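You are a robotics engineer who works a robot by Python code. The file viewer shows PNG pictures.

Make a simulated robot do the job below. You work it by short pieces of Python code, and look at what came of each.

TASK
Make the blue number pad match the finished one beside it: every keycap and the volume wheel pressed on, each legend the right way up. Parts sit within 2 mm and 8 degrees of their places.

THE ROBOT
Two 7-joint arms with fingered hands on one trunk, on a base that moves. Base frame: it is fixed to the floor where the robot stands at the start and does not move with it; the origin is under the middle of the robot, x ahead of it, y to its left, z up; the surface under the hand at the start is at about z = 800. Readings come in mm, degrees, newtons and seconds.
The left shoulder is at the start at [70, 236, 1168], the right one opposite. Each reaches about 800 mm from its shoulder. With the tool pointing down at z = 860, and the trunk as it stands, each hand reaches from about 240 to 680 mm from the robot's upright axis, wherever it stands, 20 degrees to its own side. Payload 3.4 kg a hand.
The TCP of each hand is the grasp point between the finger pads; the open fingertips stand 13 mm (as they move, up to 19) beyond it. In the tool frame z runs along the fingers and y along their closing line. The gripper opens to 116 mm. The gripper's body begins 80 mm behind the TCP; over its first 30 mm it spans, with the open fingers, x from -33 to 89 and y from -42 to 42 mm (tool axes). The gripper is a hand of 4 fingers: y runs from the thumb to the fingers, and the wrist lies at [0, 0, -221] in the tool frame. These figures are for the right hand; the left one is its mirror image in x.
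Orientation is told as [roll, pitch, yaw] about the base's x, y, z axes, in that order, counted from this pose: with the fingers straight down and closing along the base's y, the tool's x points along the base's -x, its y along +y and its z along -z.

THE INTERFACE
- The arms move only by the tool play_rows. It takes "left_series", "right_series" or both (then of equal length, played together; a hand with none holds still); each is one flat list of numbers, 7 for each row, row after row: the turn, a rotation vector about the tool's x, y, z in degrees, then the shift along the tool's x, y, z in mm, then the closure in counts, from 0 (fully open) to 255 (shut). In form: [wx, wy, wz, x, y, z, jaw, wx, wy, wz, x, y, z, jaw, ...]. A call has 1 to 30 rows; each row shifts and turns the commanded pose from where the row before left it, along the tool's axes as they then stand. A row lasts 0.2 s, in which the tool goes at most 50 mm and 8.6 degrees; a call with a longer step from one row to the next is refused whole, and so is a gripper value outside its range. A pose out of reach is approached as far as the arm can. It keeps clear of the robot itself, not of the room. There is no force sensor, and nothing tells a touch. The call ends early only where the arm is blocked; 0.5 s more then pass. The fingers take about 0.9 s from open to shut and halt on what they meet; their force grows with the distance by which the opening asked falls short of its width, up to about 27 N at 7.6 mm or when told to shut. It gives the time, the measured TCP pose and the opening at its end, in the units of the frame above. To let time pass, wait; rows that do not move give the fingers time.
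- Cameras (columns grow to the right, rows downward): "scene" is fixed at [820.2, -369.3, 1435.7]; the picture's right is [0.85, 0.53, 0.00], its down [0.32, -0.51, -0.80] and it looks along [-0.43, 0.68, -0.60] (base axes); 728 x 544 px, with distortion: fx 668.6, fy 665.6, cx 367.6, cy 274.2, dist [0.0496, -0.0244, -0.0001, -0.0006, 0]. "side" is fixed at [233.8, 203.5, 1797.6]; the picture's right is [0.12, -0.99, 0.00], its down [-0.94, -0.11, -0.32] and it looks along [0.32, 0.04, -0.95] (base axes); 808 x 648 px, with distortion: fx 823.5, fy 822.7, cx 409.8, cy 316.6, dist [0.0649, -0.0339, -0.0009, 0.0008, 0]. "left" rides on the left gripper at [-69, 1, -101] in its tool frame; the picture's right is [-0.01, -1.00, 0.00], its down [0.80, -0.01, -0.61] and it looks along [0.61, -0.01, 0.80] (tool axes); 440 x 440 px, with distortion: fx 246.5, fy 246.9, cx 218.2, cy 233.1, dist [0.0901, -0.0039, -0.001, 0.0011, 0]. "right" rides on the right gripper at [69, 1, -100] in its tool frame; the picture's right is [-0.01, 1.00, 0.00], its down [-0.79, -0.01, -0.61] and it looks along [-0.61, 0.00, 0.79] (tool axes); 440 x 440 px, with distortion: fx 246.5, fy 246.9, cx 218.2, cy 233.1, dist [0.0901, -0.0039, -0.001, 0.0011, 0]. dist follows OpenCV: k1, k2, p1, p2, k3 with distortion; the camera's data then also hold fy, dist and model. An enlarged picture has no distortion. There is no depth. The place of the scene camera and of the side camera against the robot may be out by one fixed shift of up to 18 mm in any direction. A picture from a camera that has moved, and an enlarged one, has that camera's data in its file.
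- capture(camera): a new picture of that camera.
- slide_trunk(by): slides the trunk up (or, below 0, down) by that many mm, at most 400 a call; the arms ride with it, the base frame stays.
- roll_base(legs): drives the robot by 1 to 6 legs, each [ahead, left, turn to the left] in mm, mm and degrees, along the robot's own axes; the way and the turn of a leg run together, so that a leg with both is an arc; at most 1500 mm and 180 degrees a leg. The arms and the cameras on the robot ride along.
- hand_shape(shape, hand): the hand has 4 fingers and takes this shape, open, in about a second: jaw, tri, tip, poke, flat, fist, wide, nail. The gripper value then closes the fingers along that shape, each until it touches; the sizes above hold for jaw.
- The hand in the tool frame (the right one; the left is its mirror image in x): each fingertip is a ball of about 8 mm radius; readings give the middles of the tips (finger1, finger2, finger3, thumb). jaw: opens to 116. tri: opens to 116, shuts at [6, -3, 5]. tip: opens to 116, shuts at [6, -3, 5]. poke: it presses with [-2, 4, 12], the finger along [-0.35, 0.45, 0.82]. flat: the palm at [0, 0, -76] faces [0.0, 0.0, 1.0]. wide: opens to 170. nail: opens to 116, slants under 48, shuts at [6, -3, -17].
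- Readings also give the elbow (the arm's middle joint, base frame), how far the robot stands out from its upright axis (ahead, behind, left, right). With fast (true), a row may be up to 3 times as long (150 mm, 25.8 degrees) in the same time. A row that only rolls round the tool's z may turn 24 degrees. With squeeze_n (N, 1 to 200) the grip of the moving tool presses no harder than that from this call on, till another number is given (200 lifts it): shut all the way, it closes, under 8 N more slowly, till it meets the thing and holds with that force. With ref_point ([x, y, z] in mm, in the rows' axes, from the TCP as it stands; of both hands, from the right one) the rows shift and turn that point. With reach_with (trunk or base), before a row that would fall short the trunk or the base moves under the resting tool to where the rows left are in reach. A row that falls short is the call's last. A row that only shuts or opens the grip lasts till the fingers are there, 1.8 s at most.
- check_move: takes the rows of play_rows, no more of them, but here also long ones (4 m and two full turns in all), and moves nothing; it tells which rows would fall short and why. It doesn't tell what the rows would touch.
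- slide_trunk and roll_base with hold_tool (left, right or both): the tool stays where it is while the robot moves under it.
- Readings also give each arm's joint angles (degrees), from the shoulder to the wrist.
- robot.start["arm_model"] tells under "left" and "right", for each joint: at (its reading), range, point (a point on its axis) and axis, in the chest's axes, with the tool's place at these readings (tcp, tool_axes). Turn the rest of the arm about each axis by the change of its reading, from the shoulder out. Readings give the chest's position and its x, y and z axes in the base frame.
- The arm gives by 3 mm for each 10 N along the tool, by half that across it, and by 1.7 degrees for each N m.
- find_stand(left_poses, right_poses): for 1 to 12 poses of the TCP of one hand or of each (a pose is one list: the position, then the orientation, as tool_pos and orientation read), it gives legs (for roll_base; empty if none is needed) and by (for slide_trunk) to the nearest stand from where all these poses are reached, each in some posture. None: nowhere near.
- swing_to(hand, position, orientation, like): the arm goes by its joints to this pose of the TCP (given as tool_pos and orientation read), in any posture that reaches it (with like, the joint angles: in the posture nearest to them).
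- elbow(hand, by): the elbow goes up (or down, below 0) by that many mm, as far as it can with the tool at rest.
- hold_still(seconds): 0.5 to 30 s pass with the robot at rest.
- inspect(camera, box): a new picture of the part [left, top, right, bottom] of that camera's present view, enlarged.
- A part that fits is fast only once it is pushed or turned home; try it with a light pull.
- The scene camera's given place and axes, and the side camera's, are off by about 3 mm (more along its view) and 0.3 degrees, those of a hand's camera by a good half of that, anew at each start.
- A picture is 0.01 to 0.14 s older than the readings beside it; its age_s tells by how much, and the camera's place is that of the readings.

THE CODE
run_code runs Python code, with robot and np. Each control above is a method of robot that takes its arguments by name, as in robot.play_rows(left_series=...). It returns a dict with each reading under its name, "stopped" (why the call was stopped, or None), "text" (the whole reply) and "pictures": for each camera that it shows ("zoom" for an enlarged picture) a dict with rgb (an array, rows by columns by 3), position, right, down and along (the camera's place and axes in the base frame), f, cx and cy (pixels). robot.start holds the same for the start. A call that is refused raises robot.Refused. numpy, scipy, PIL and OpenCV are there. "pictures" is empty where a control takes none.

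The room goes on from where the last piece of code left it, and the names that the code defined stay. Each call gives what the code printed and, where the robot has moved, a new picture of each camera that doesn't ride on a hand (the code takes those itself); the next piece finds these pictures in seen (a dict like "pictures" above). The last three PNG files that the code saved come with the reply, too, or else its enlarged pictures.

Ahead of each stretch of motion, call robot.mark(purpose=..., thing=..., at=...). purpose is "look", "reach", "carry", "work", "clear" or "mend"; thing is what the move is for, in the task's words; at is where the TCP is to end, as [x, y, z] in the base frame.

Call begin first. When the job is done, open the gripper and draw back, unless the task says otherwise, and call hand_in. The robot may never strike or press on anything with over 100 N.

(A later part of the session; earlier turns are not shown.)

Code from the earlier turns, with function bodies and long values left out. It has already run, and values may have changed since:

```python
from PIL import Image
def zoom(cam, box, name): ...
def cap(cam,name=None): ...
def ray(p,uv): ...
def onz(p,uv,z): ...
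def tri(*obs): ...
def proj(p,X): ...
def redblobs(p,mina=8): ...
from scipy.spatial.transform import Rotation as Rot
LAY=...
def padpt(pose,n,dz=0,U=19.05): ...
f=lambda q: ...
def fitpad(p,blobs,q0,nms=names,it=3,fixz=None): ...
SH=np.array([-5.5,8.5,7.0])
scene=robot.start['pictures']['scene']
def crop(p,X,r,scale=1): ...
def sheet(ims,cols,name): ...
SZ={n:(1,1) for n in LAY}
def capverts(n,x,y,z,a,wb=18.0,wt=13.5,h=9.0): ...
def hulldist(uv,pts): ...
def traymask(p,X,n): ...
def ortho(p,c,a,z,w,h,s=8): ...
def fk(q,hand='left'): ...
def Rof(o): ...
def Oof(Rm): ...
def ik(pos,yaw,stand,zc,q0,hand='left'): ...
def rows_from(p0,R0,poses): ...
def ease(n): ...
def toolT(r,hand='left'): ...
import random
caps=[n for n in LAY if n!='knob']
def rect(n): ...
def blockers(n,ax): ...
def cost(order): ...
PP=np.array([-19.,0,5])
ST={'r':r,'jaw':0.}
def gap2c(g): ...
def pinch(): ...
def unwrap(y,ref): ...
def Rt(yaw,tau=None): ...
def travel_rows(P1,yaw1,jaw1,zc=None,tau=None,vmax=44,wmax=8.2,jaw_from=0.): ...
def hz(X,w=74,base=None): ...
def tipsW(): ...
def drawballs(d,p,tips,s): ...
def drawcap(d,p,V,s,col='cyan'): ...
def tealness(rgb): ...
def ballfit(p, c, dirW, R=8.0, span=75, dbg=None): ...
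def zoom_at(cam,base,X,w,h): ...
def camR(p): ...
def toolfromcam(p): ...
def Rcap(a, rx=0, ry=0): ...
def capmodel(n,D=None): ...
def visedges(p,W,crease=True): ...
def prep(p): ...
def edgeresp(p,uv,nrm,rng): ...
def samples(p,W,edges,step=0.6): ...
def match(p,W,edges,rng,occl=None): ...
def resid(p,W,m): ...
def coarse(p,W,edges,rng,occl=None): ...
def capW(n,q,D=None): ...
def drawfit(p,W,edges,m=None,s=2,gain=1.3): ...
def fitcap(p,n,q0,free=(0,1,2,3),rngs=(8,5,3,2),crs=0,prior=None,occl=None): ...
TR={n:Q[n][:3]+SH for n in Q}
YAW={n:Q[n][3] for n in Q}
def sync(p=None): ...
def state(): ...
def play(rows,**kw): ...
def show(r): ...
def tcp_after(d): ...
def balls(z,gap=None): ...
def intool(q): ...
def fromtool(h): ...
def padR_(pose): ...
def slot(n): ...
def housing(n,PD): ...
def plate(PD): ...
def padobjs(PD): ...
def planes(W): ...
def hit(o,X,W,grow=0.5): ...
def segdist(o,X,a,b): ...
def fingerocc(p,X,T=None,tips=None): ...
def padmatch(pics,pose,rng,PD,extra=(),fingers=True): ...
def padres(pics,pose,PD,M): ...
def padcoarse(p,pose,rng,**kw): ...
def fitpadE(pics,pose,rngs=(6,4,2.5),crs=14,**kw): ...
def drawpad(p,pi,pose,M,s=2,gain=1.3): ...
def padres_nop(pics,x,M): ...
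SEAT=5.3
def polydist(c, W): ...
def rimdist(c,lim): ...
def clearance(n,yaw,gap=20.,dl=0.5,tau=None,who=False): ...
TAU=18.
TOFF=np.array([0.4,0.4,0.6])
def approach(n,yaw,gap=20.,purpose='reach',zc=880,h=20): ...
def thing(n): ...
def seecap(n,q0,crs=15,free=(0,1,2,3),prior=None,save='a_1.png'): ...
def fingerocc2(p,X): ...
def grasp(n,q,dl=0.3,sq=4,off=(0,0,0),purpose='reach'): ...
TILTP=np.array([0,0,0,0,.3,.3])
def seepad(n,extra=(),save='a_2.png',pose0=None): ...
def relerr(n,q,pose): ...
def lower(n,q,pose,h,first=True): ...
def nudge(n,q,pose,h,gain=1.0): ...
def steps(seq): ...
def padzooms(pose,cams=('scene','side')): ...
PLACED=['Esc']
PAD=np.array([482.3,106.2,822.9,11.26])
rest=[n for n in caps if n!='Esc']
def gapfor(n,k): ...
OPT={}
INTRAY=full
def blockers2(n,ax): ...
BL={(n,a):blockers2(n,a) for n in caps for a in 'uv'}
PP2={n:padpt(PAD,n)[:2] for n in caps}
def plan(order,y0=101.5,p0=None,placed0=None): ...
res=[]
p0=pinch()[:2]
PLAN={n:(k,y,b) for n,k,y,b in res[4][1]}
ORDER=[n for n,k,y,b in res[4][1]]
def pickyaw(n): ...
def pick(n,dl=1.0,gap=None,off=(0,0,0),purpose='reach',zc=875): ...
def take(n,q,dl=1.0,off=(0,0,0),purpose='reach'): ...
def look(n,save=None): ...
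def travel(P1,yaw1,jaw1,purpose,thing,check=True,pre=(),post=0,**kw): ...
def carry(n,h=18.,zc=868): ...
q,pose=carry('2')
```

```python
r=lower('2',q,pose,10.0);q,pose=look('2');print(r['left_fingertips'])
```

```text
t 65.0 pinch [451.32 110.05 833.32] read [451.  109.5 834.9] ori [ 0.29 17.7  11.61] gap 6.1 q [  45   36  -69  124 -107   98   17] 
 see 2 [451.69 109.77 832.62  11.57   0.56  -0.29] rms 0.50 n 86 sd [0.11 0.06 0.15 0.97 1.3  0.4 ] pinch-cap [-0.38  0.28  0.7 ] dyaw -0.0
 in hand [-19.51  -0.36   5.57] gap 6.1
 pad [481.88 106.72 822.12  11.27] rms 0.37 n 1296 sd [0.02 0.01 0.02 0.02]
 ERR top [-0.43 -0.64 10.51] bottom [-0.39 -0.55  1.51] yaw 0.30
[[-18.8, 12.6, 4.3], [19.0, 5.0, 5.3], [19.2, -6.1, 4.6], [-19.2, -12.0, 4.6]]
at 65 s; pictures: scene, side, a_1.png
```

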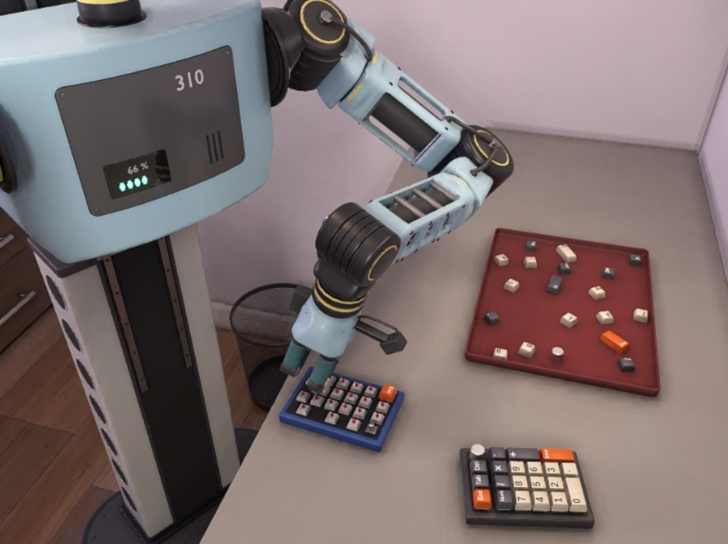

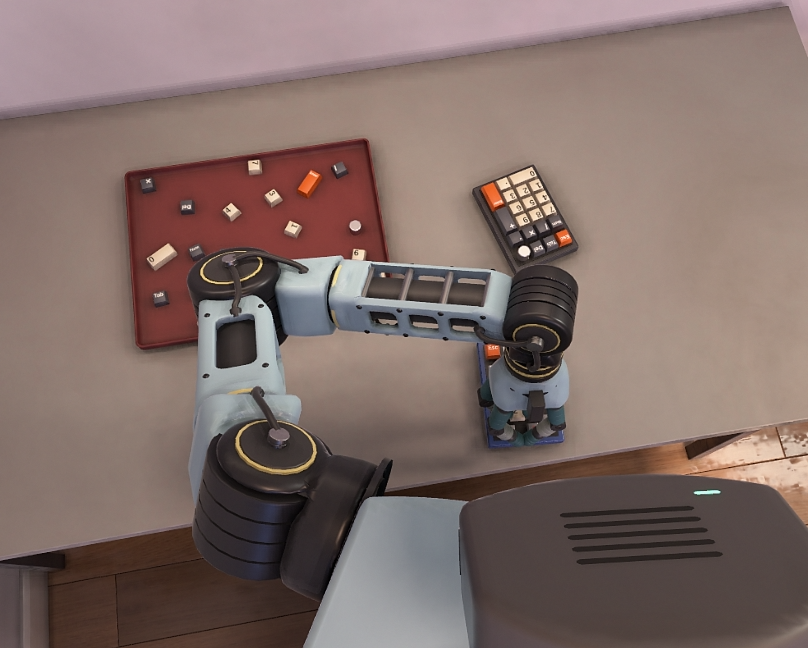

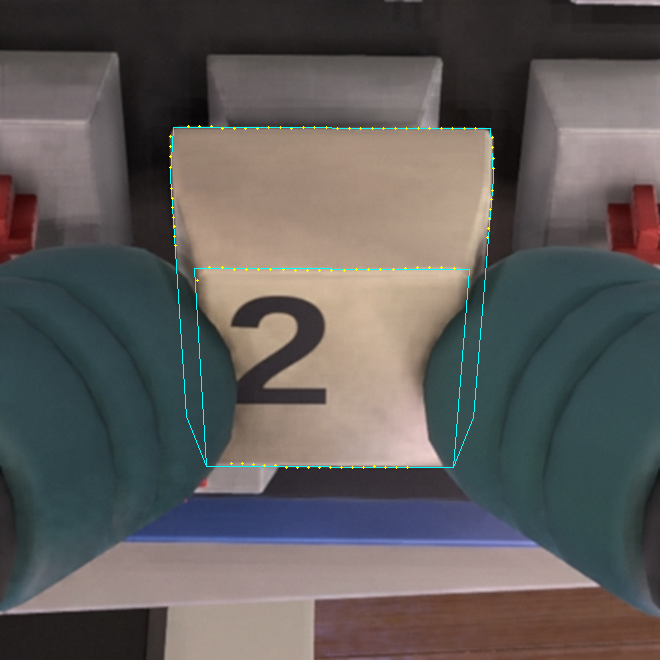

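```python
def release(n,q,pose,h,rise=7.,gap=None):
    d,db,ey=relerr(n,q,pose);m=(.5*d+.5*db)
    v=Rcap(pose[3])@np.array([-m[0],-m[1],h-d[2]]);g=gap2c(gap or gapfor(n,PLAN[n][0])-1)
    robot.mark(purpose='carry',thing=thing(n),at=tcp_after(v))
    r=play(steps([([v[0],v[1],v[2]*.3],0,None),([0,0,v[2]*.7],0,None),([0,0,0],0,None),([0,0,0],0,g),([0,0,rise*.4],0,None),([0,0,rise*.6],0,None)]))
    return rested(n,pose)
def rested(n,pose,z0=6.0,save='a_1.png'):
    pose,inf=seepad(n,extra=[capW(n,np.r_[padpt(pose,n,z0),pose[3]])*[1,1,1]],save=None)
    q,inf=seecap(n,np.r_[padpt(pose,n,z0),pose[3]],crs=30,free=range(6),prior=TILTP*.3,save=save)
    d,db,ey=relerr(n,q,pose);print(' REST top',d.round(2),'bottom',db.round(2),'yaw %.2f'%ey,'tilt',q[4:].round(1));return q,pose
q,pose=release('2',q,pose,9.4)
zs=zoom_at('scene',scene,padpt(pose,'2',4)-SH,60,45);Image.fromarray(zs['rgb']).save('a_0.png')
```

```text
t 67.2 pinch [451.5  112.6  839.86] read [451.  110.9 841. ] ori [ 0.26 17.65 11.62] gap 19.4 q [  46   36  -68  125 -106   98   18] 
 pad [482.4  107.97 823.15  11.26] rms 0.34 n 1424 sd [0.01 0.01 0.02 0.02]
 see 2 [452.38 111.64 828.5   11.39   0.04  -0.8 ] rms 0.37 n 184 sd [0.08 0.04 0.11 0.13 0.29 0.35] pinch-cap [-0.88  0.96 11.36] dyaw -0.2
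 REST top [-0.16 -0.06  5.35] bottom [-0.03 -0.05 -3.65] yaw 0.13 tilt [ 0.  -0.8]
at 67 s; pictures: scene, side, a_1.png, a_0.png
```

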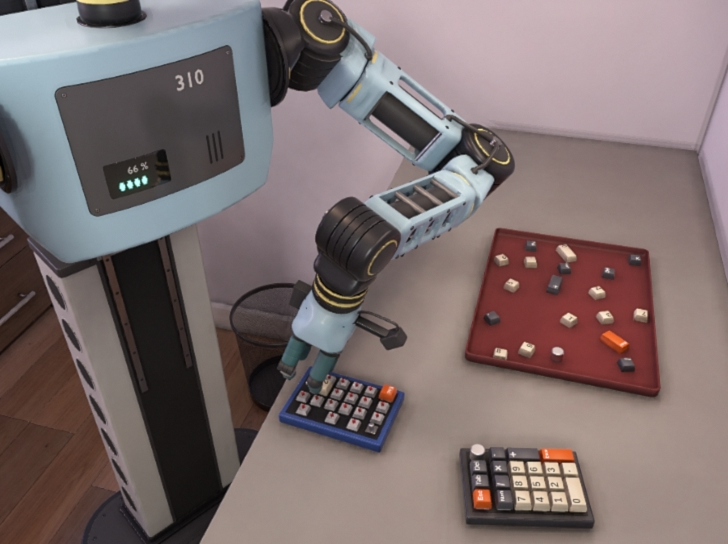

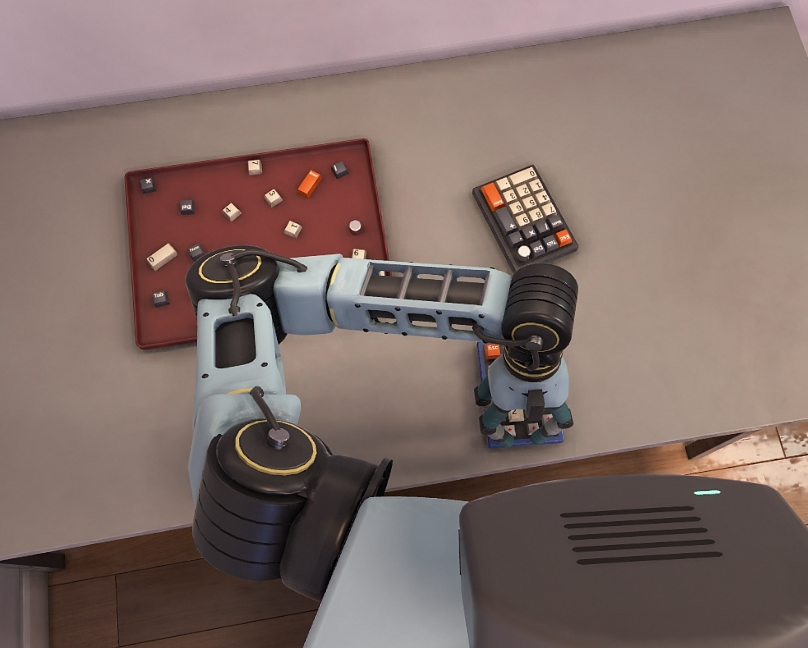

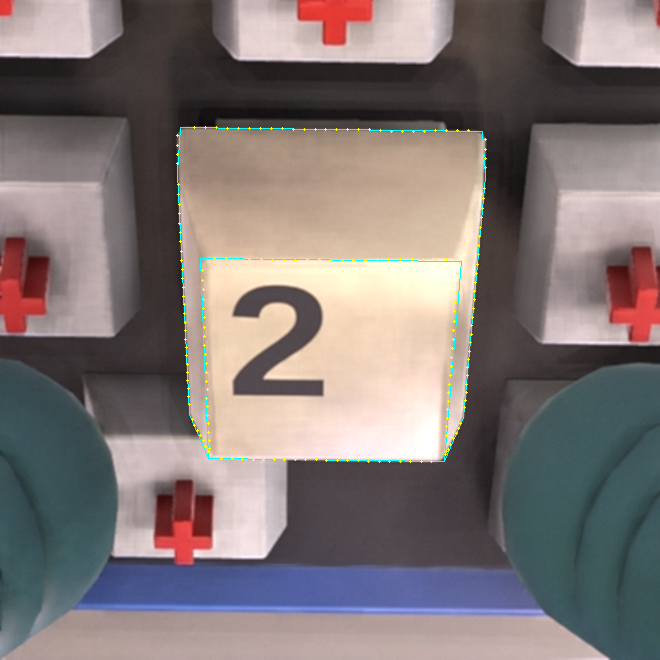

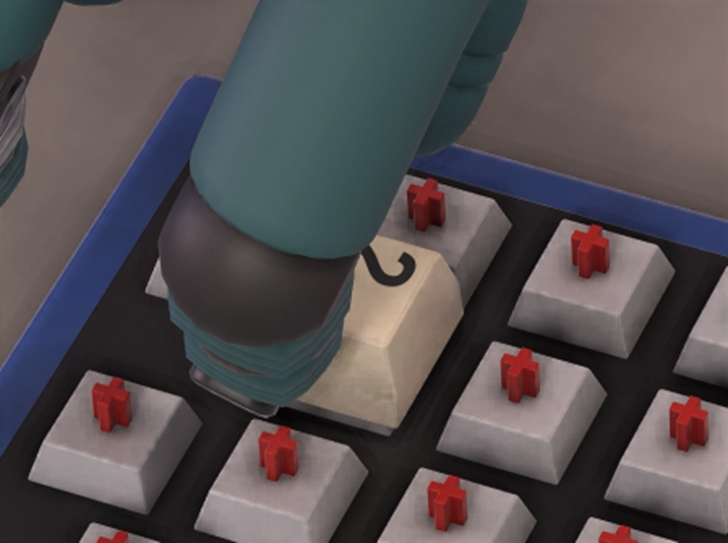

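```python
PLACED.append('2')
def setdown(n,q,pose,h=None):
    dl=(pinch()-q[:3])[2];hr=max(9.9-dl+.1,7.5) if h is None else h
    r=lower(n,q,pose,hr+1.0);q,pose=look(n)
    d,db,ey=relerr(n,q,pose);assert np.abs(d[:2]).max()<2 and abs(ey)<3,'off'
    q,pose=release(n,q,pose,hr)
    d,db,ey=relerr(n,q,pose)
    assert np.abs(d[:2]).max()<1 and abs(d[2]-SEAT)<1 and abs(ey)<3,'not seated'
    PLACED.append(n)
def docap(n,**kw):
    print('=====',n);pick(n,**kw);q,pose=carry(n);setdown(n,q,pose)
docap('1',dl=1.3)
```

```text
===== 1
t 70.4 pinch [667.75 422.26 830.73] read [669.2 420.1 829.9] ori [ -0.52  18.21 -17.48] gap 20.5 q [ 48  68 -57  89 -99 100 -75] 
 see 1 [ 668.54  421.85  813.66 -107.68    0.      0.  ] rms 0.43 n 184 sd [0.08 0.03 0.12 0.12] pinch-cap [-0.8   0.41 17.07] dyaw -0.2
t 72.3 pinch [669.45 418.45 814.98] read [668.3 417.5 816.5] ori [ -0.09  17.96 -17.74] gap 5.6 q [  47   67  -58   88 -101   99  -75] 
 see 1 [ 669.18  420.8   812.26 -107.24    0.35   -1.3 ] rms 0.43 n 79 sd [0.13 0.12 0.18 0.64 0.39 0.83] pinch-cap [ 0.27 -2.35  2.73] dyaw 0.5
 in hand [-18.91   2.16   7.89] tips [-20.0, 12.5, 4.8] [-19.1, -14.7, 4.7] far 6.0 -7.2
left hand would fall short: row 17 (row 17: joint 4 at its end (1 is at the shoulder); short by 16.0 mm and 5.0 degrees; another posture of the arm reaches the last pose; with reach_with the robot looks for a place from which the rows are in reach)
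left fingertips at the last pose, as now bent (base frame): [[437.0, 128.0, 846.0], [450.0, 93.0, 858.0], [464.0, 96.0, 858.0], [465.0, 133.0, 846.0]]
Traceback (most recent call last):
  File "code56", line 12, in <module>
    docap('1',dl=1.3)
    ~~~~~^^^^^^^^^^^^
  File "code56", line 11, in docap
    print('=====',n);pick(n,**kw);q,pose=carry(n);setdown(n,q,pose)
                                         ~~~~~^^^
  File "code53", line 18, in carry
    travel(P1,yaw,255,'carry',thing(n),zc=zc,pre=[(3,None),(9,None)]);INTRAY.discard(n)
    ~~~~~~^^^^^^^^^^^^^^^^^^^^^^^^^^^^^^^^^^^^^^^^^^^^^^^^^^^^^^^^^^^
  File "code53", line 9, in travel
    if not c['text'].startswith('every row is in reach'): print(c['text']);raise RuntimeError('reach')
                                                                           ^^^^^^^^^^^^^^^^^^^^^^^^^^^
RuntimeError: reach
at 72 s; pictures: scene, side, a_1.png
```

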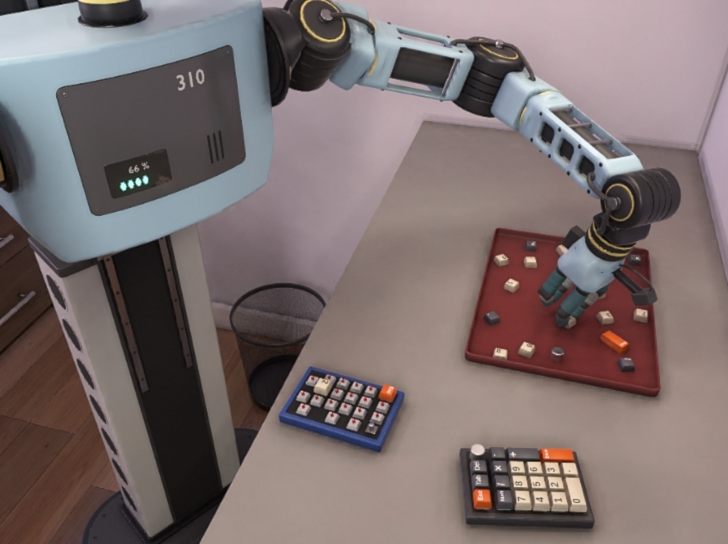

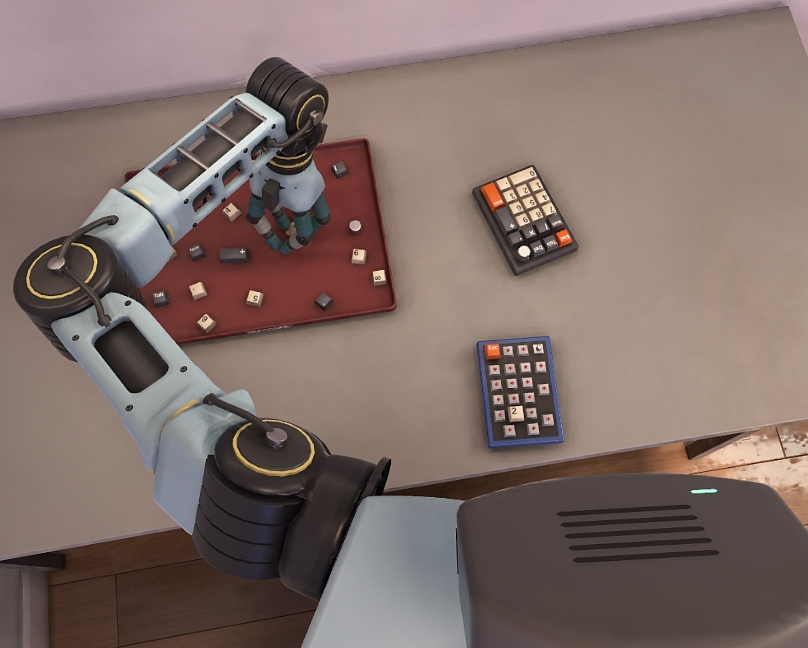

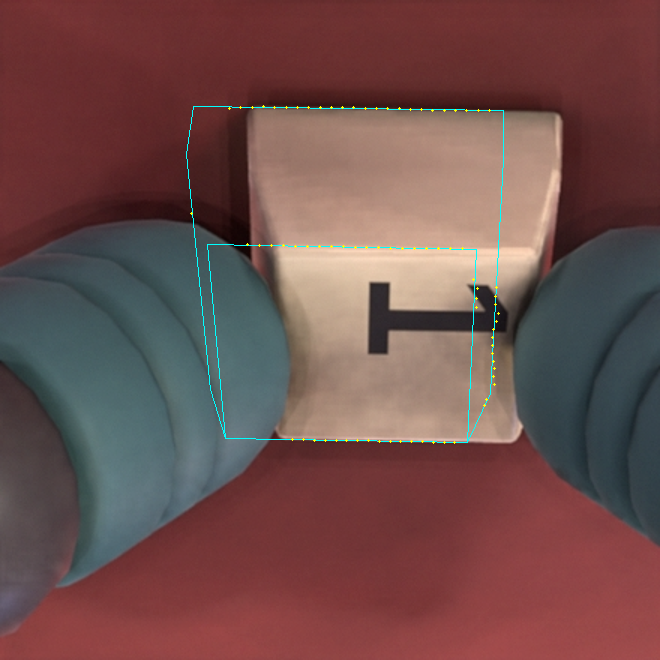

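```python
def seeheld(n,q,dl):
    p,Rm=state();t=ST['r']['left_fingertips'];q0=np.r_[pinch()+Rm[:,1]*(t[0][1]+t[3][1])/2-[0,0,dl],q[3]]
    q1,inf=seecap(n,q0,crs=24,free=range(6),prior=TILTP);ST['h']=intool(q1);print(' in hand',ST['h'][0].round(2),'tips',t[0],t[3],'far',t[1][1],t[2][1]);return q1
q1=seeheld('1',[0,0,0,-107.5],1.3)
def wd(P,yaw,dz=0,tau=None):
    w=np.array(P)+Rt(yaw,tau)@(np.array([0,0,-221.])-PP);sh=np.array(ST['r']['chest position'])+np.array(ST['r']['chest axes']).T@np.array([67.4,234.1,.6])+[0,0,dz];return np.linalg.norm(w-sh)
for j4 in (5,20,30,135,140,144):
    a,b,pts=fk([40,90,0,j4,0,0,0]);print(j4,round(np.linalg.norm(pts[5]-pts[1])),end='; ')
print()
for n in ORDER[1:]:
    k=PLAN[n][0];print(n,k,[(round(wd(TR[n],pickyaw(n),dz)),round(wd(padpt(PAD,n,30),11.3+90*k,dz))) for dz in (0,40,70,100)])
```

```text
see 1 [ 668.19  417.65  812.3  -108.72    0.25    0.47] rms 0.28 n 101 sd [0.09 0.05 0.13 0.48 0.34 0.63] pinch-cap [1.26 0.8  2.68] dyaw -1.0
 in hand [-18.92  -1.14   7.85] tips [-20.0, 12.5, 4.8] [-19.1, -14.7, 4.7] far 6.0 -7.2
5 579; 20 578; 30 572; 135 275; 140 253; 144 235; 
1 1 [(460, 235), (473, 254), (485, 271), (498, 290)]
8 0 [(343, 340), (360, 353), (376, 365), (393, 380)]
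x 1 [(582, 296), (592, 311), (602, 325), (613, 341)]
5 0 [(297, 328), (317, 342), (334, 355), (354, 370)]
- -1 [(353, 394), (370, 406), (385, 417), (402, 429)]
+ 0 [(386, 363), (402, 376), (416, 387), (431, 401)]
6 1 [(383, 275), (399, 291), (413, 306), (429, 323)]
Del 0 [(435, 380), (449, 392), (462, 404), (476, 417)]
Enter 0 [(522, 344), (533, 357), (544, 369), (556, 383)]
7 1 [(562, 257), (573, 274), (583, 290), (594, 308)]
0 0 [(482, 300), (495, 315), (506, 329), (519, 345)]
4 0 [(501, 314), (513, 328), (524, 342), (536, 357)]
Num 0 [(468, 339), (481, 352), (493, 364), (506, 379)]
9 1 [(374, 285), (391, 300), (405, 315), (421, 332)]
. 1 [(378, 257), (394, 274), (408, 290), (424, 308)]
Tab 1 [(405, 297), (420, 312), (433, 326), (448, 342)]
/ 1 [(476, 282), (489, 298), (500, 313), (513, 329)]
3 1 [(508, 265), (520, 282), (531, 297), (543, 315)]
at 72 s; pictures: a_1.png
```

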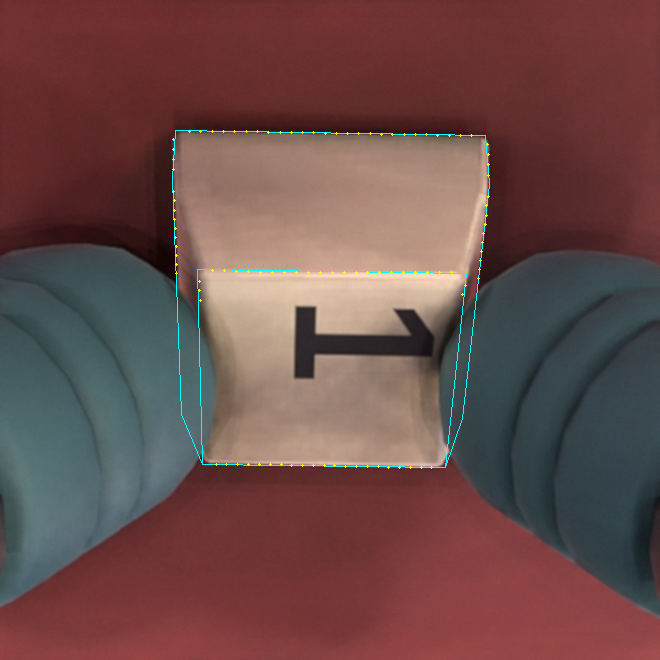

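```python
v=q1[:3]+[0,0,1.4]-pinch()
robot.mark(purpose='mend',thing='keycap 1',at=tcp_after(v))
r=play(steps([([0,0,0],0,gap2c(18)),(v,0,None),([0,0,0],0,None),([0,0,0],0,gap2c(13))]),squeeze_n=3)
q1=seeheld('1',q1,1.4);print(balls(hz(pinch(),110,ST['pic']),13))
```

```text
t 74.2 pinch [668.03 419.01 813.66] read [668.9 417.4 814.1] ori [ -0.18  18.09 -17.79] gap 15.8 q [  47   67  -58   88 -101   98  -75] 
 see 1 [ 668.35  418.39  812.82 -108.61    0.1     0.39] rms 0.35 n 112 sd [0.09 0.04 0.12 0.37 0.34 0.49] pinch-cap [-0.32  0.62  0.85] dyaw -0.8
 in hand [-19.73  -0.49   5.65] tips [-19.2, 14.7, 4.1] [-19.0, -14.9, 3.7] far 12.5 -13.8
[[-18.459  14.109   4.802]
 [-18.675 -15.087   4.769]]
at 74 s; pictures: scene, side, a_1.png
```

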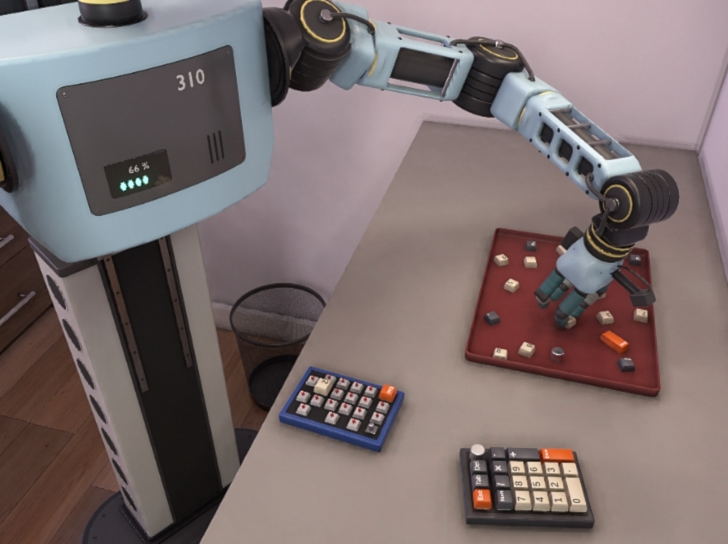

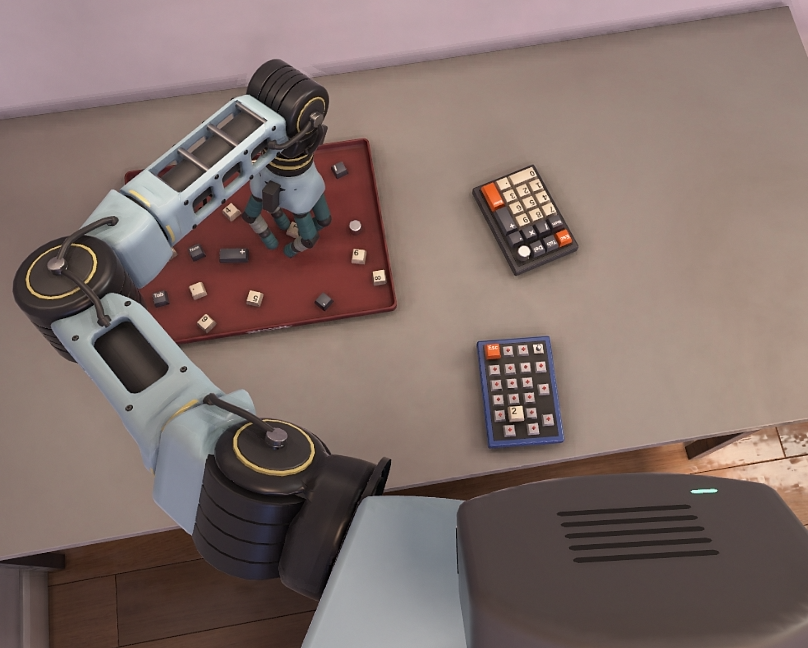

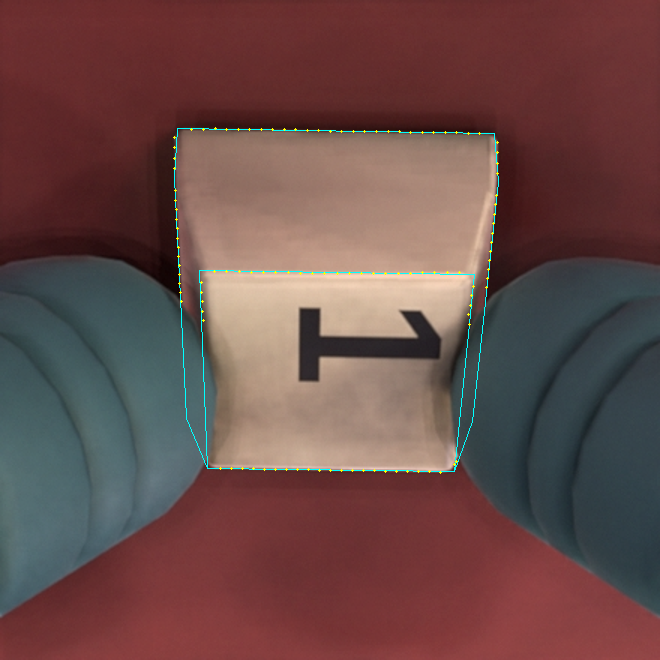

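```python
def trunk(by):
    r=robot.slide_trunk(by=by);ST['r']=r;sync();show(r);return r
robot.mark(purpose='carry',thing='keycap 1',at=[float(v) for v in padpt(PAD,'1',18)-Rt(101.3)@PP])
trunk(35)
q,inf=seecap('1',fromtool(ST['h']),crs=18,free=range(6),prior=TILTP);h=intool(q);print(h[0],ST['r']['left_fingertips'])
assert np.linalg.norm(h[0]-ST['h'][0])<1.0;ST['h']=h
def travel_rows(P1,yaw1,jaw1,zc=None,tau=None,vmax=45,wmax=8.3,jaw_from=0.):
    P0=pinch();p0,R0=state();o0=Oof(R0);y0=unwrap(o0[2],ST['yaw']);P1=np.array(P1,float);tau=TAU if tau is None else tau
    s=np.linspace(0,1,801)
    if zc is None:
        C=P0+(P1-P0)*s[:,None];w=s
    else:
        B=[P0,np.r_[P0[:2],zc],np.r_[P0[:2]+.15*(P1-P0)[:2],zc],np.r_[P0[:2]+.85*(P1-P0)[:2],zc],np.r_[P1[:2],zc],P1]
        from math import comb
        C=sum(comb(5,i)*((1-s)**(5-i)*s**i)[:,None]*B[i] for i in range(6))
        w=np.linalg.norm(C[:,:2]-P0[:2],axis=1)/max(np.linalg.norm((P1-P0)[:2]),1e-6)
    ang=np.hypot(yaw1-y0,tau-o0[1])
    ds=np.maximum((np.linalg.norm(np.diff(C,axis=0),axis=1)+np.radians(ang)*19*np.diff(w))/vmax,ang*np.diff(w)/wmax)
    L=np.r_[0,np.cumsum(ds)];n=max(int(np.ceil(L[-1]+1.75)),3)
    st=np.ones(n);st[0]=.5;st[-2]=.6;st[-1]=.15;t=np.cumsum(st)/st.sum()
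    poses=[]
    for ti in t:
        si=np.interp(ti*L[-1],L,s);P=np.array([np.interp(si,s,C[:,k]) for k in range(3)]);wi=np.interp(si,s,w)
        Rn=Rof([o0[0]*(1-wi),o0[1]+(tau-o0[1])*wi,y0+(yaw1-y0)*wi])
        poses.append((P-Rn@PP,Rn,ST['jaw']+(jaw1-ST['jaw'])*float(np.clip((ti-jaw_from)/(0.8-jaw_from),0,1))))
    return rows_from(p0,R0,poses)
def carry(n,h=18.,zc=866,pre=((3,None),(9,None)),tau=None):
    k=PLAN[n][0];ht,hR=ST['h'];e=Rot.from_matrix(Rt(0,tau)@hR).as_euler('ZYX',degrees=True)[0]
    yaw=unwrap(PAD[3]-e,PAD[3]+90*k)
    P1=padpt(PAD,n,h)-Rt(yaw,tau)@(ht-PP)
    travel(P1,yaw,ST['jaw'],'carry',thing(n),zc=zc,pre=pre,tau=tau);INTRAY.discard(n)
    return look(n)
q,pose=carry('1',pre=());print(ST['r']['left_fingertips'])
setdown('1',q,pose)
```

```text
t 75.5 pinch [667.94 417.5  848.56] read [667.2 417.3 849.4] ori [ -0.15  18.01 -17.76] gap 14.3 q [  47   67  -58   88 -100   99  -75] 
 see 1 [ 668.41  416.96  847.66 -108.42   -0.14    0.23] rms 0.33 n 103 sd [0.09 0.05 0.13 0.56 0.39 0.69] pinch-cap [-0.47  0.53  0.9 ] dyaw -0.7
[-19.857  -0.364   5.669] [[-19.2, 14.7, 4.1], [18.2, 9.4, 2.3], [19.1, -9.9, 2.8], [-18.8, -14.0, 3.7]]
t 80.3 pinch [447.11 130.11 842.68] read [445.2 128.1 844.9] ori [  0.04  18.17 101.95] gap 12.6 q [  28   48  -67  140 -140   83  106] 
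 see 1 [447.29 130.95 840.32  12.15   2.24  -4.75] rms 0.31 n 108 sd [0.04 0.09 0.13 0.31 0.39 0.44] pinch-cap [-0.18 -0.84  2.36] dyaw 0.2
 in hand [-20.48  -0.35   7.  ] gap 12.6
 pad [482.36 107.64 822.61  11.18] rms 0.59 n 1300 sd [0.01 0.03 0.03 0.02]
 ERR top [-1.3  1.1 17.7] bottom [-0.57  1.46  8.74] yaw 0.97
[[-19.6, 13.9, 3.8], [19.2, 11.4, 4.2], [18.2, -12.0, 3.8], [-18.8, -14.0, 3.7]]
t 81.3 pinch [448.71 127.23 832.75] read [447.8 127.2 833.7] ori [  0.05  18.08 100.82] gap 14.0 q [  28   48  -68  138 -141   82  104] 
 see 1 [448.66 128.21 832.42  15.35   4.53  -7.57] rms 0.76 n 52 sd [0.21 0.25 0.32 2.3  0.66 2.38] pinch-cap [ 0.05 -0.98  0.32] dyaw 4.5
 in hand [-20.03  -0.14   5.  ] gap 14.0
 pad [482.62 105.92 821.71  11.22] rms 0.53 n 1235 sd [0.01 0.03 0.03 0.02]
 ERR top [-0.4  -0.1  10.71] bottom [0.73 0.7  1.82] yaw 4.13
Traceback (most recent call last):
  File "code59", line 34, in <module>
    setdown('1',q,pose)
    ~~~~~~~^^^^^^^^^^^^
  File "code56", line 5, in setdown
    d,db,ey=relerr(n,q,pose);assert np.abs(d[:2]).max()<2 and abs(ey)<3,'off'
                                    ^^^^^^^^^^^^^^^^^^^^^^^^^^^^^^^^^^^
AssertionError: off
at 81 s; pictures: scene, side, a_1.png
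```

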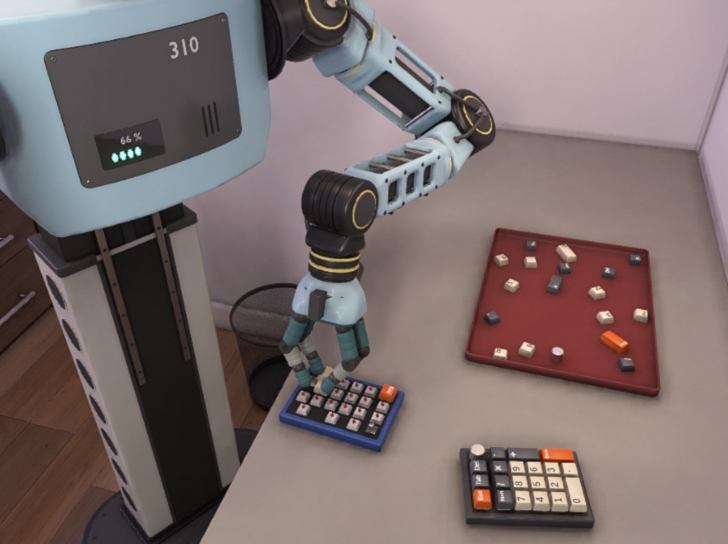

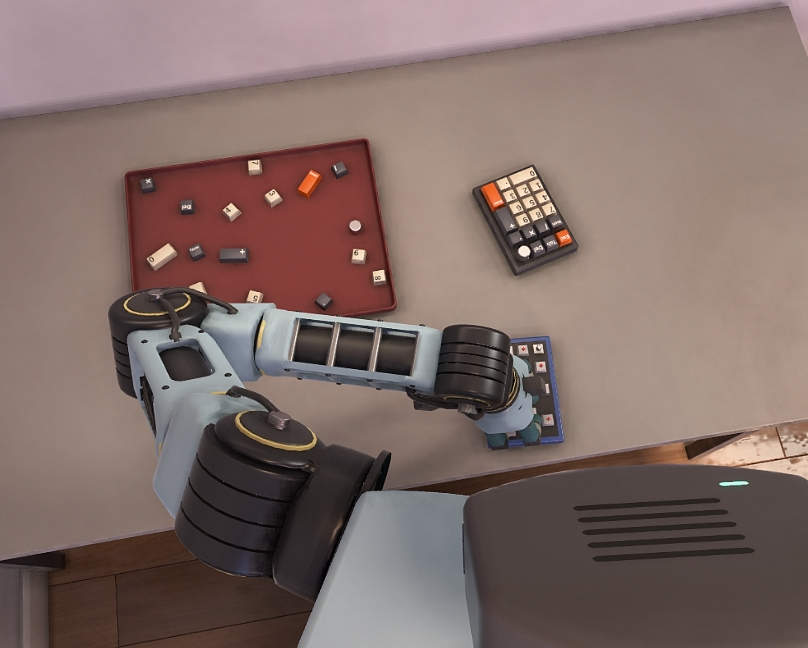

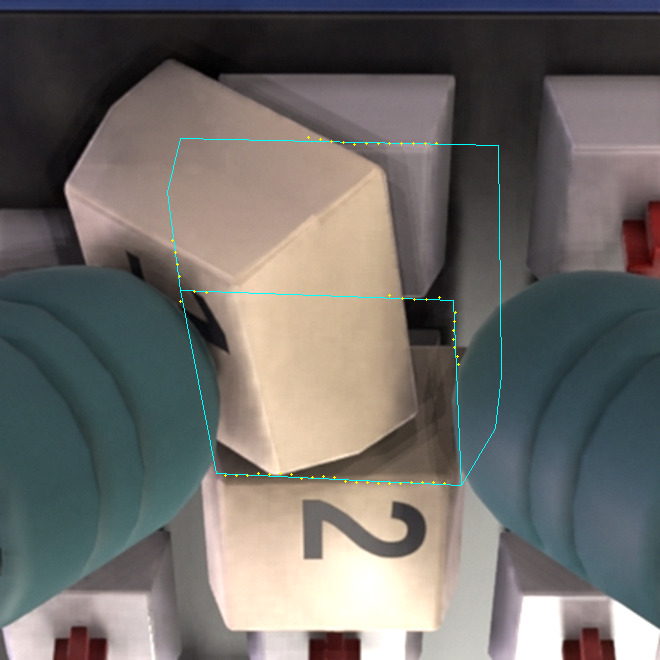

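```python
sync();pose,inf=seepad('1',extra=[capW('1',np.r_[padpt(PAD,'1',4)-[4,1,0],11,0,-45])],save=None)
best=None
z=hz(padpt(pose,'1',3)-[3,.5,0],90,ST['pic'])
for ry in (-35,-45,-55,-65):
    for dx in (-5,-8):
        try:
            q,inf=fitcap(z,'1',np.r_[padpt(pose,'1',4.5)+Rcap(11.2)@[dx,0,0],11,0,ry],free=range(6),crs=30,rngs=(14,9,5,3,2),occl=fingerocc2)
            sc=inf['m']['w'].sum()/(1+inf['rms']**2*4);print(ry,dx,q.round(1),round(inf['rms'],2),inf['n'],round(sc))
            if best is None or sc>best[0]: best=(sc,q,inf)
        except Exception as e: print(e)
_,q,inf=best;print(relerr('1',q,pose),Rcap(pose[3]).T@(pinch()-padpt(pose,'1')),ST['r']['left_fingertips'])
drawfit(z,capW('1',q),inf['E'],inf['m'],2,1.1).save('a_1.png')
zs=zoom_at('scene',scene,padpt(pose,'1',4)-SH,60,45);Image.fromarray(zs['rgb']).resize((1092,815),Image.BICUBIC).save('a_0.png')
```

```text
pad [482.63 105.91 821.71  11.23] rms 0.52 n 1221 sd [0.01 0.03 0.03 0.02]
-35 -5 [442.6 127.9 831.1  14.3   4.8 -42. ] 0.65 83 23
-35 -8 [440.  126.  827.   19.8  -0.3 -45.9] 0.73 130 32
-45 -5 [442.9 127.7 831.1  22.2  -1.  -47.2] 0.67 88 23
-45 -8 [440.  126.  827.   19.8  -0.3 -45.9] 0.73 130 32
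-55 -5 [442.9 127.6 831.   21.6  -0.8 -47.4] 0.9 87 15
-55 -8 [440.  126.  826.9  19.8  -0.4 -45.9] 0.72 129 32
-65 -5 [442.7 129.2 832.4   7.4  12.  -61.2] 0.86 89 14
-65 -8 [439.8 129.7 828.3  16.1   3.6 -65. ] 0.73 109 25
(array([-9.335, -0.538,  5.238]), array([-2.936,  0.37 , -1.025]), np.float64(8.613689258705477)) [-0.541 -1.062 11.037] [[-18.7, 13.8, 4.4], [19.3, 13.9, 5.0], [19.8, -15.5, 5.1], [-19.3, -14.9, 4.6]]
at 81 s; pictures: a_1.png, a_0.png
```

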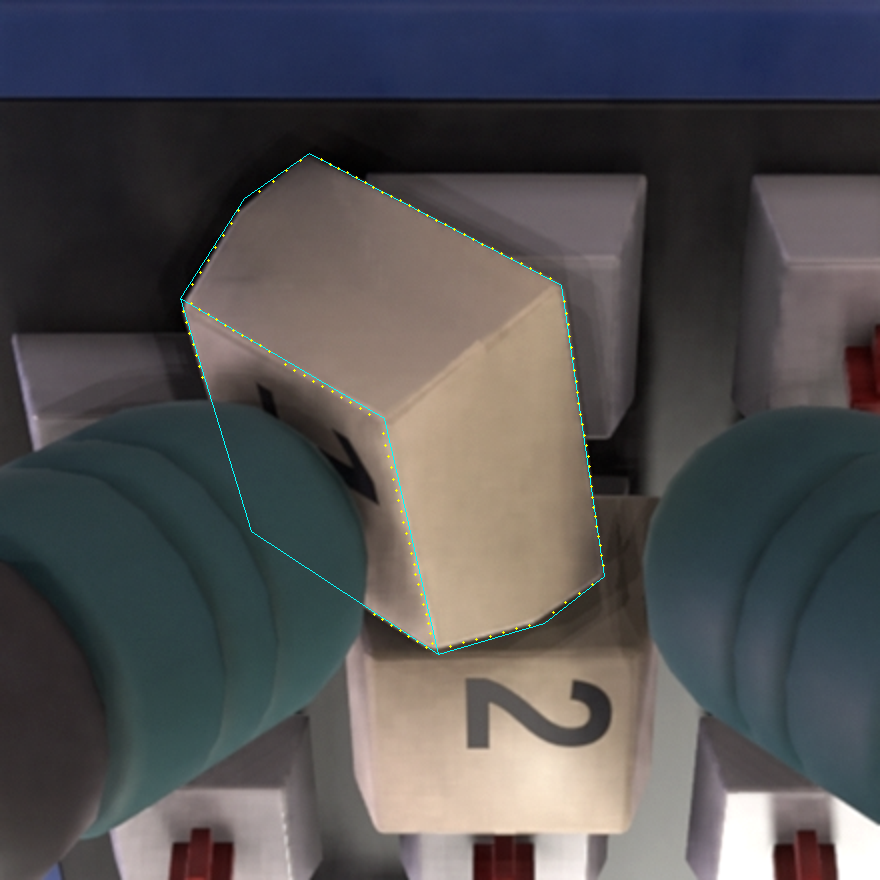

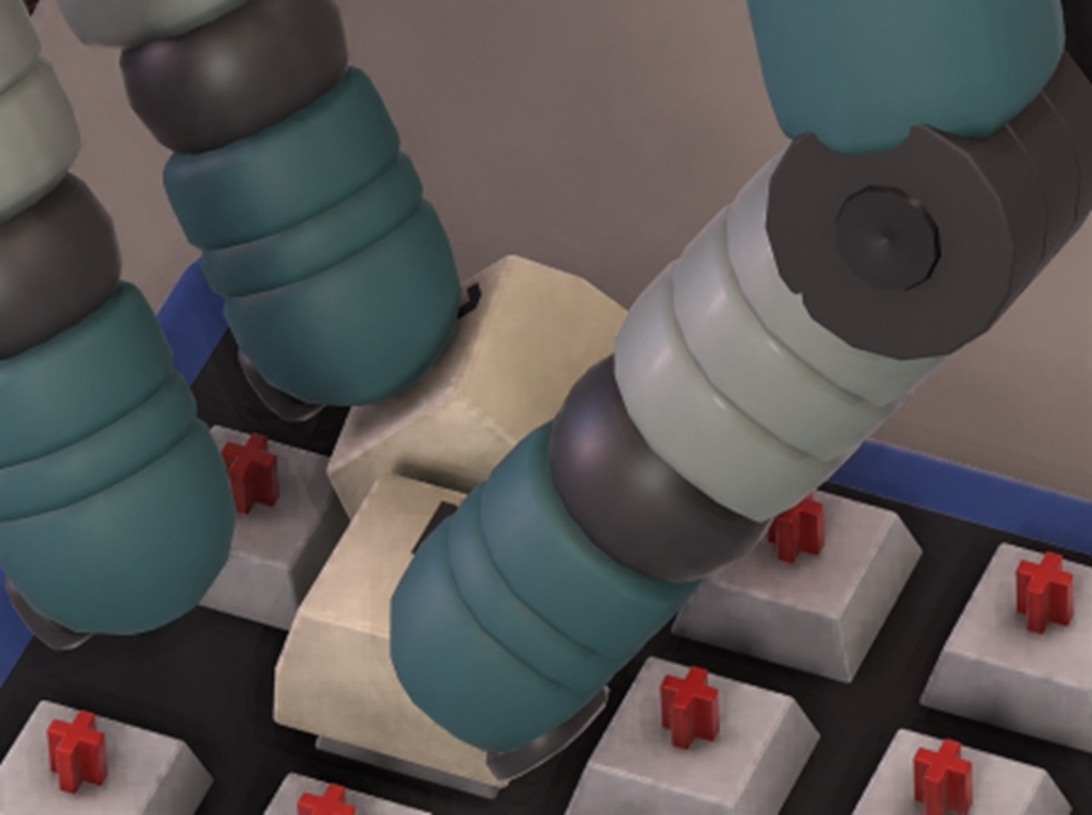

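```python
v=Rcap(pose[3])@np.array([7.0,0.3,1.7])
robot.mark(purpose='mend',thing='keycap 1',at=tcp_after(v))
r=play(steps([(v*.2,0,None),(v*.2,0,None),(v*.2,0,None),(v*.2,0,None),(v*.2,0,None)]))
pose,inf=seepad('1',extra=[capW('1',np.r_[padpt(PAD,'1',5)-[2,0,0],11,0,0])],save=None)
def search(n,pose,xs,rys,yaws,z0=5.3):
    z=hz(padpt(pose,n,2),100,ST['pic']);best=None
    for ry in rys:
      for dx in xs:
        for yw in yaws:
            try: q,inf=fitcap(z,n,np.r_[padpt(pose,n,z0)+Rcap(11.2)@[dx,0,0],pose[3]+yw,0,ry],free=range(6),crs=26,rngs=(12,8,5,3,2),occl=fingerocc2)
            except Exception as e: continue
            sc=inf['m']['w'].sum()/(1+inf['rms']**2*4)
            if best is None or sc>best[0]: best=(sc,q,inf)
    _,q,inf=best;print(q.round(1),inf['rms'],inf['n'],relerr(n,q,pose),'pinch',Rcap(pose[3]).T@(pinch()-padpt(pose,n)))
    drawfit(z,capW(n,q),inf['E'],inf['m'],2,1.1).save('a_1.png');return q
q=search('1',pose,(-1,-4),(0,-15,-30),(0,9))
zs=zoom_at('scene',scene,padpt(pose,'1',4)-SH,60,45);Image.fromarray(zs['rgb']).resize((1092,815),Image.BICUBIC).save('a_0.png')
```

```text
t 82.8 pinch [453.49 129.29 835.38] read [454.5 129.7 836.8] ori [  0.22  17.96 100.98] gap 14.4 q [  28   48  -67  138 -139   82  103] 
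 pad [481.4  105.93 822.77  11.27] rms 0.64 n 1403 sd [0.01 0.03 0.04 0.02]
[440.6 126.9 828.6  13.8  -0.5 -41.2] 0.6453542939249054 128 (array([-7.387, -0.043,  5.806]), array([-1.461,  0.14 , -0.966]), np.float64(2.5495923014302946)) pinch [ 5.765 -0.213 12.609]
at 83 s; pictures: scene, side, a_1.png, a_0.png
```

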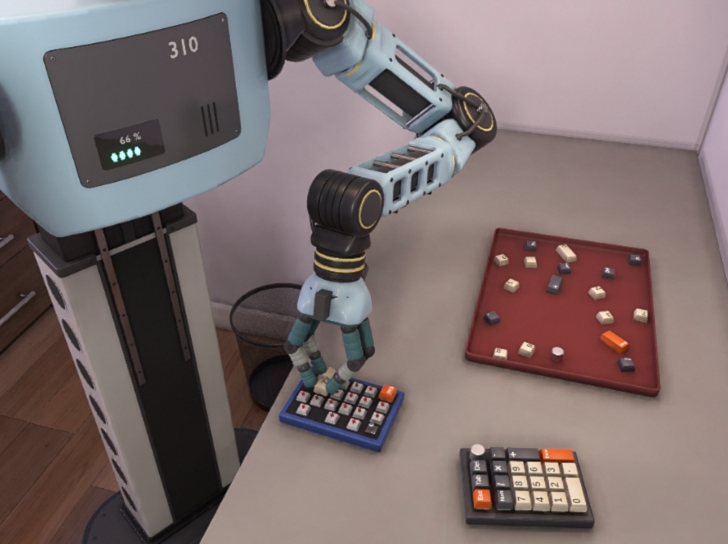

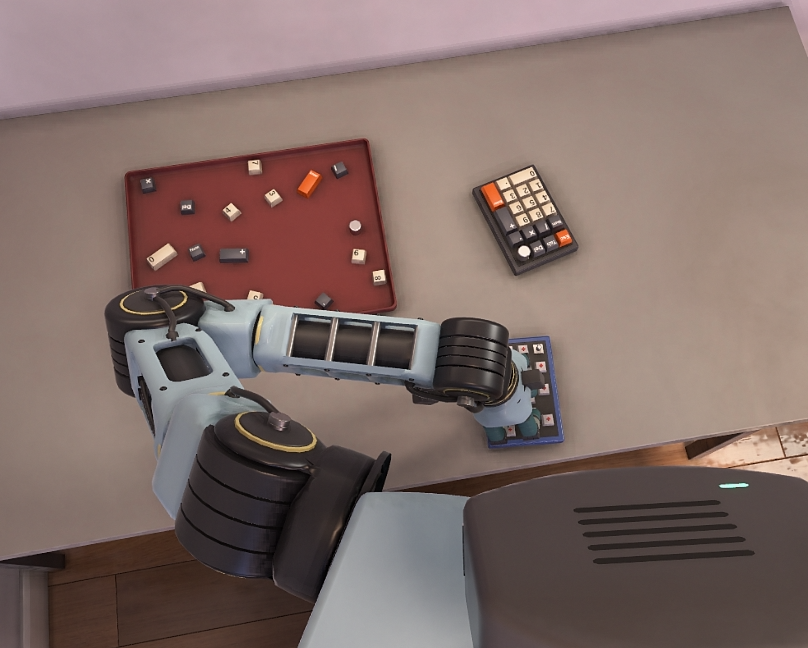

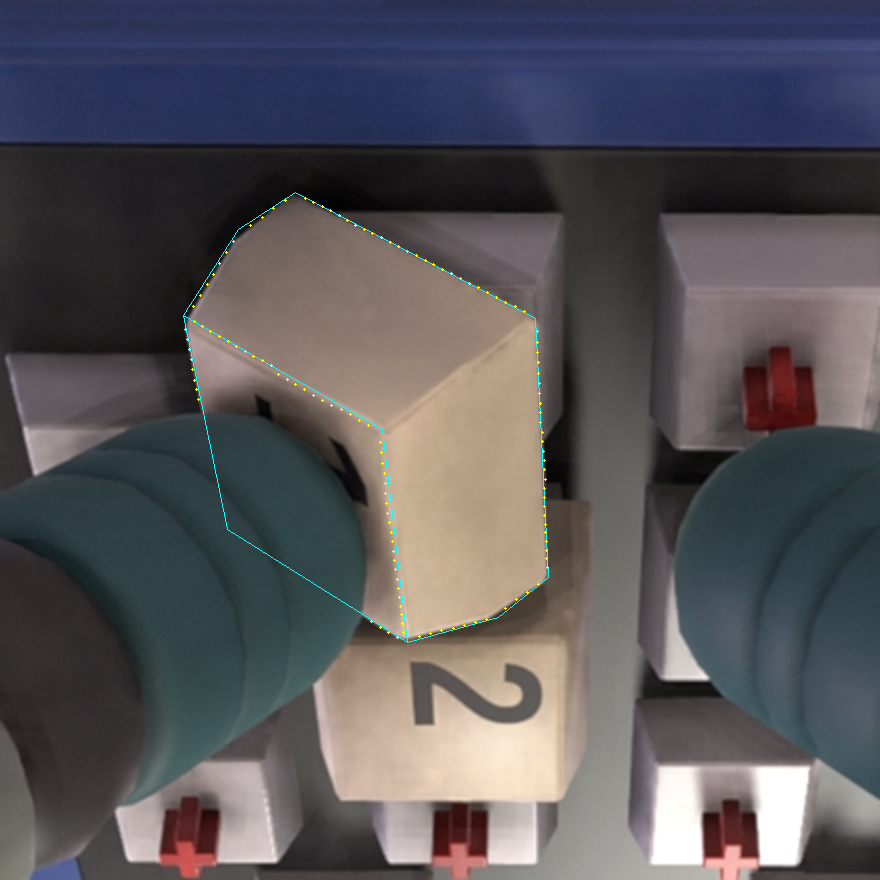

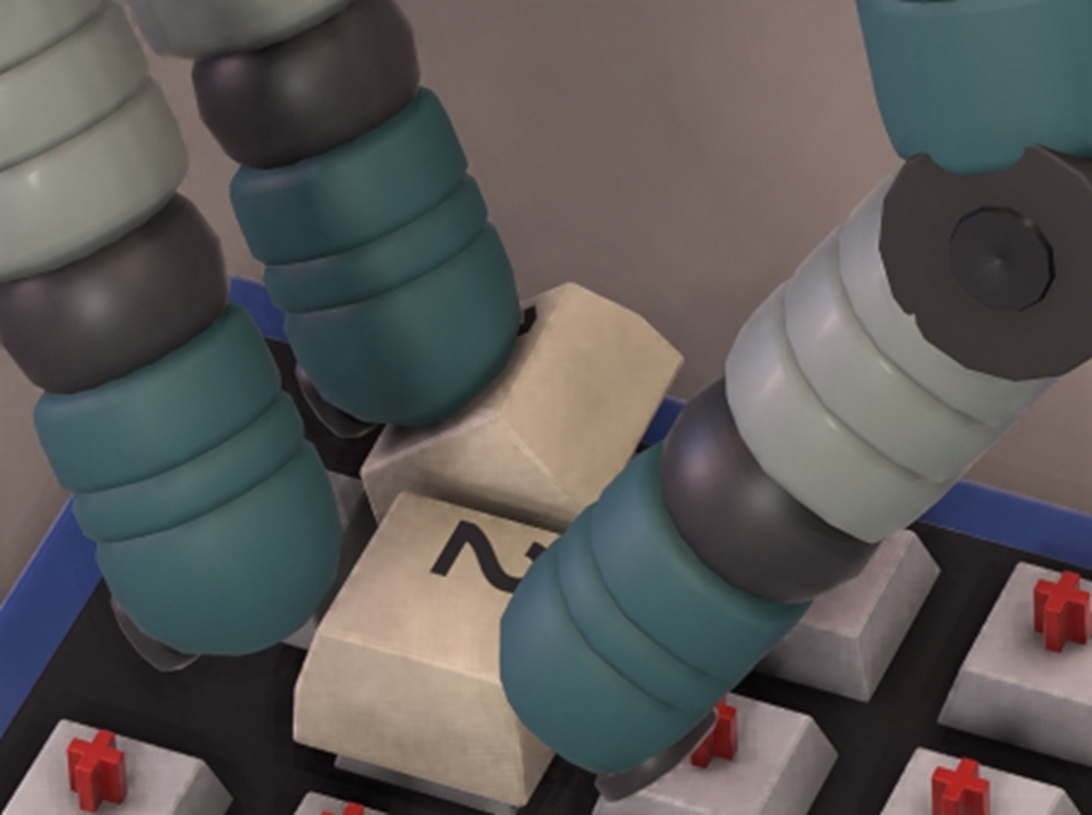

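```python
def ballspad(n,pose):
    t=ST['r']['left_fingertips'];p,Rm=state();z=hz(pinch(),130,ST['pic']);out=[]
    for i,sg in ((0,1),(3,-1)):
        c,pts,res=ballfit(z,p+Rm@np.array([-19,t[i][1],4.7]),Rm@np.array([0,-sg*.5,.87]));out.append(Rcap(pose[3]).T@(c-padpt(pose,n)))
    print('balls',np.array(out).round(1).tolist(),t);return out
ballspad('1',pose)
v=Rcap(pose[3])@np.array([1.0,0,2.2])
r=play(steps([(v*.33,0,None),(v*.33,0,None),(v*.34,0,None)]))
pose,inf=seepad('1',extra=[capW('1',np.r_[padpt(PAD,'1',7)-[4,0,0],11,0,-20])],save=None)
q=search('1',pose,(-1,-4,-7),(0,-20,-38),(1,),z0=7);ballspad('1',pose)
zs=zoom_at('scene',scene,padpt(pose,'1',4)-SH,60,45);Image.fromarray(zs['rgb']).save('a_0.png')
```

```text
balls [[-11.3, 0.2, 12.8], [20.8, -0.3, 12.9]] [[-19.3, 16.9, 5.0], [19.3, 13.9, 5.0], [19.8, -15.5, 5.1], [-19.3, -14.9, 4.6]]
t 83.6 pinch [455.94 129.21 838.37] read [455.7 127.5 839.3] ori [  0.2   17.95 100.99] gap 13.8 q [  29   48  -66  138 -139   82  103] 
 pad [483.16 106.18 823.41  11.25] rms 0.64 n 1444 sd [0.01 0.03 0.04 0.02]
[445.9 127.7 829.6  10.6   1.5 -28.1] 0.3679530161691158 128 (array([-3.725, -0.223,  6.185]), array([ 0.514, -0.035, -1.752]), np.float64(-0.6284395746804421)) pinch [ 6.376 -0.677 14.962]
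balls [[-6.8, -0.7, 15.2], [21.4, -0.7, 15.2]] [[-18.5, 14.4, 5.2], [19.3, 13.9, 5.0], [19.8, -15.5, 5.1], [-19.3, -14.9, 4.6]]
at 84 s; pictures: scene, side, a_1.png, a_0.png
```

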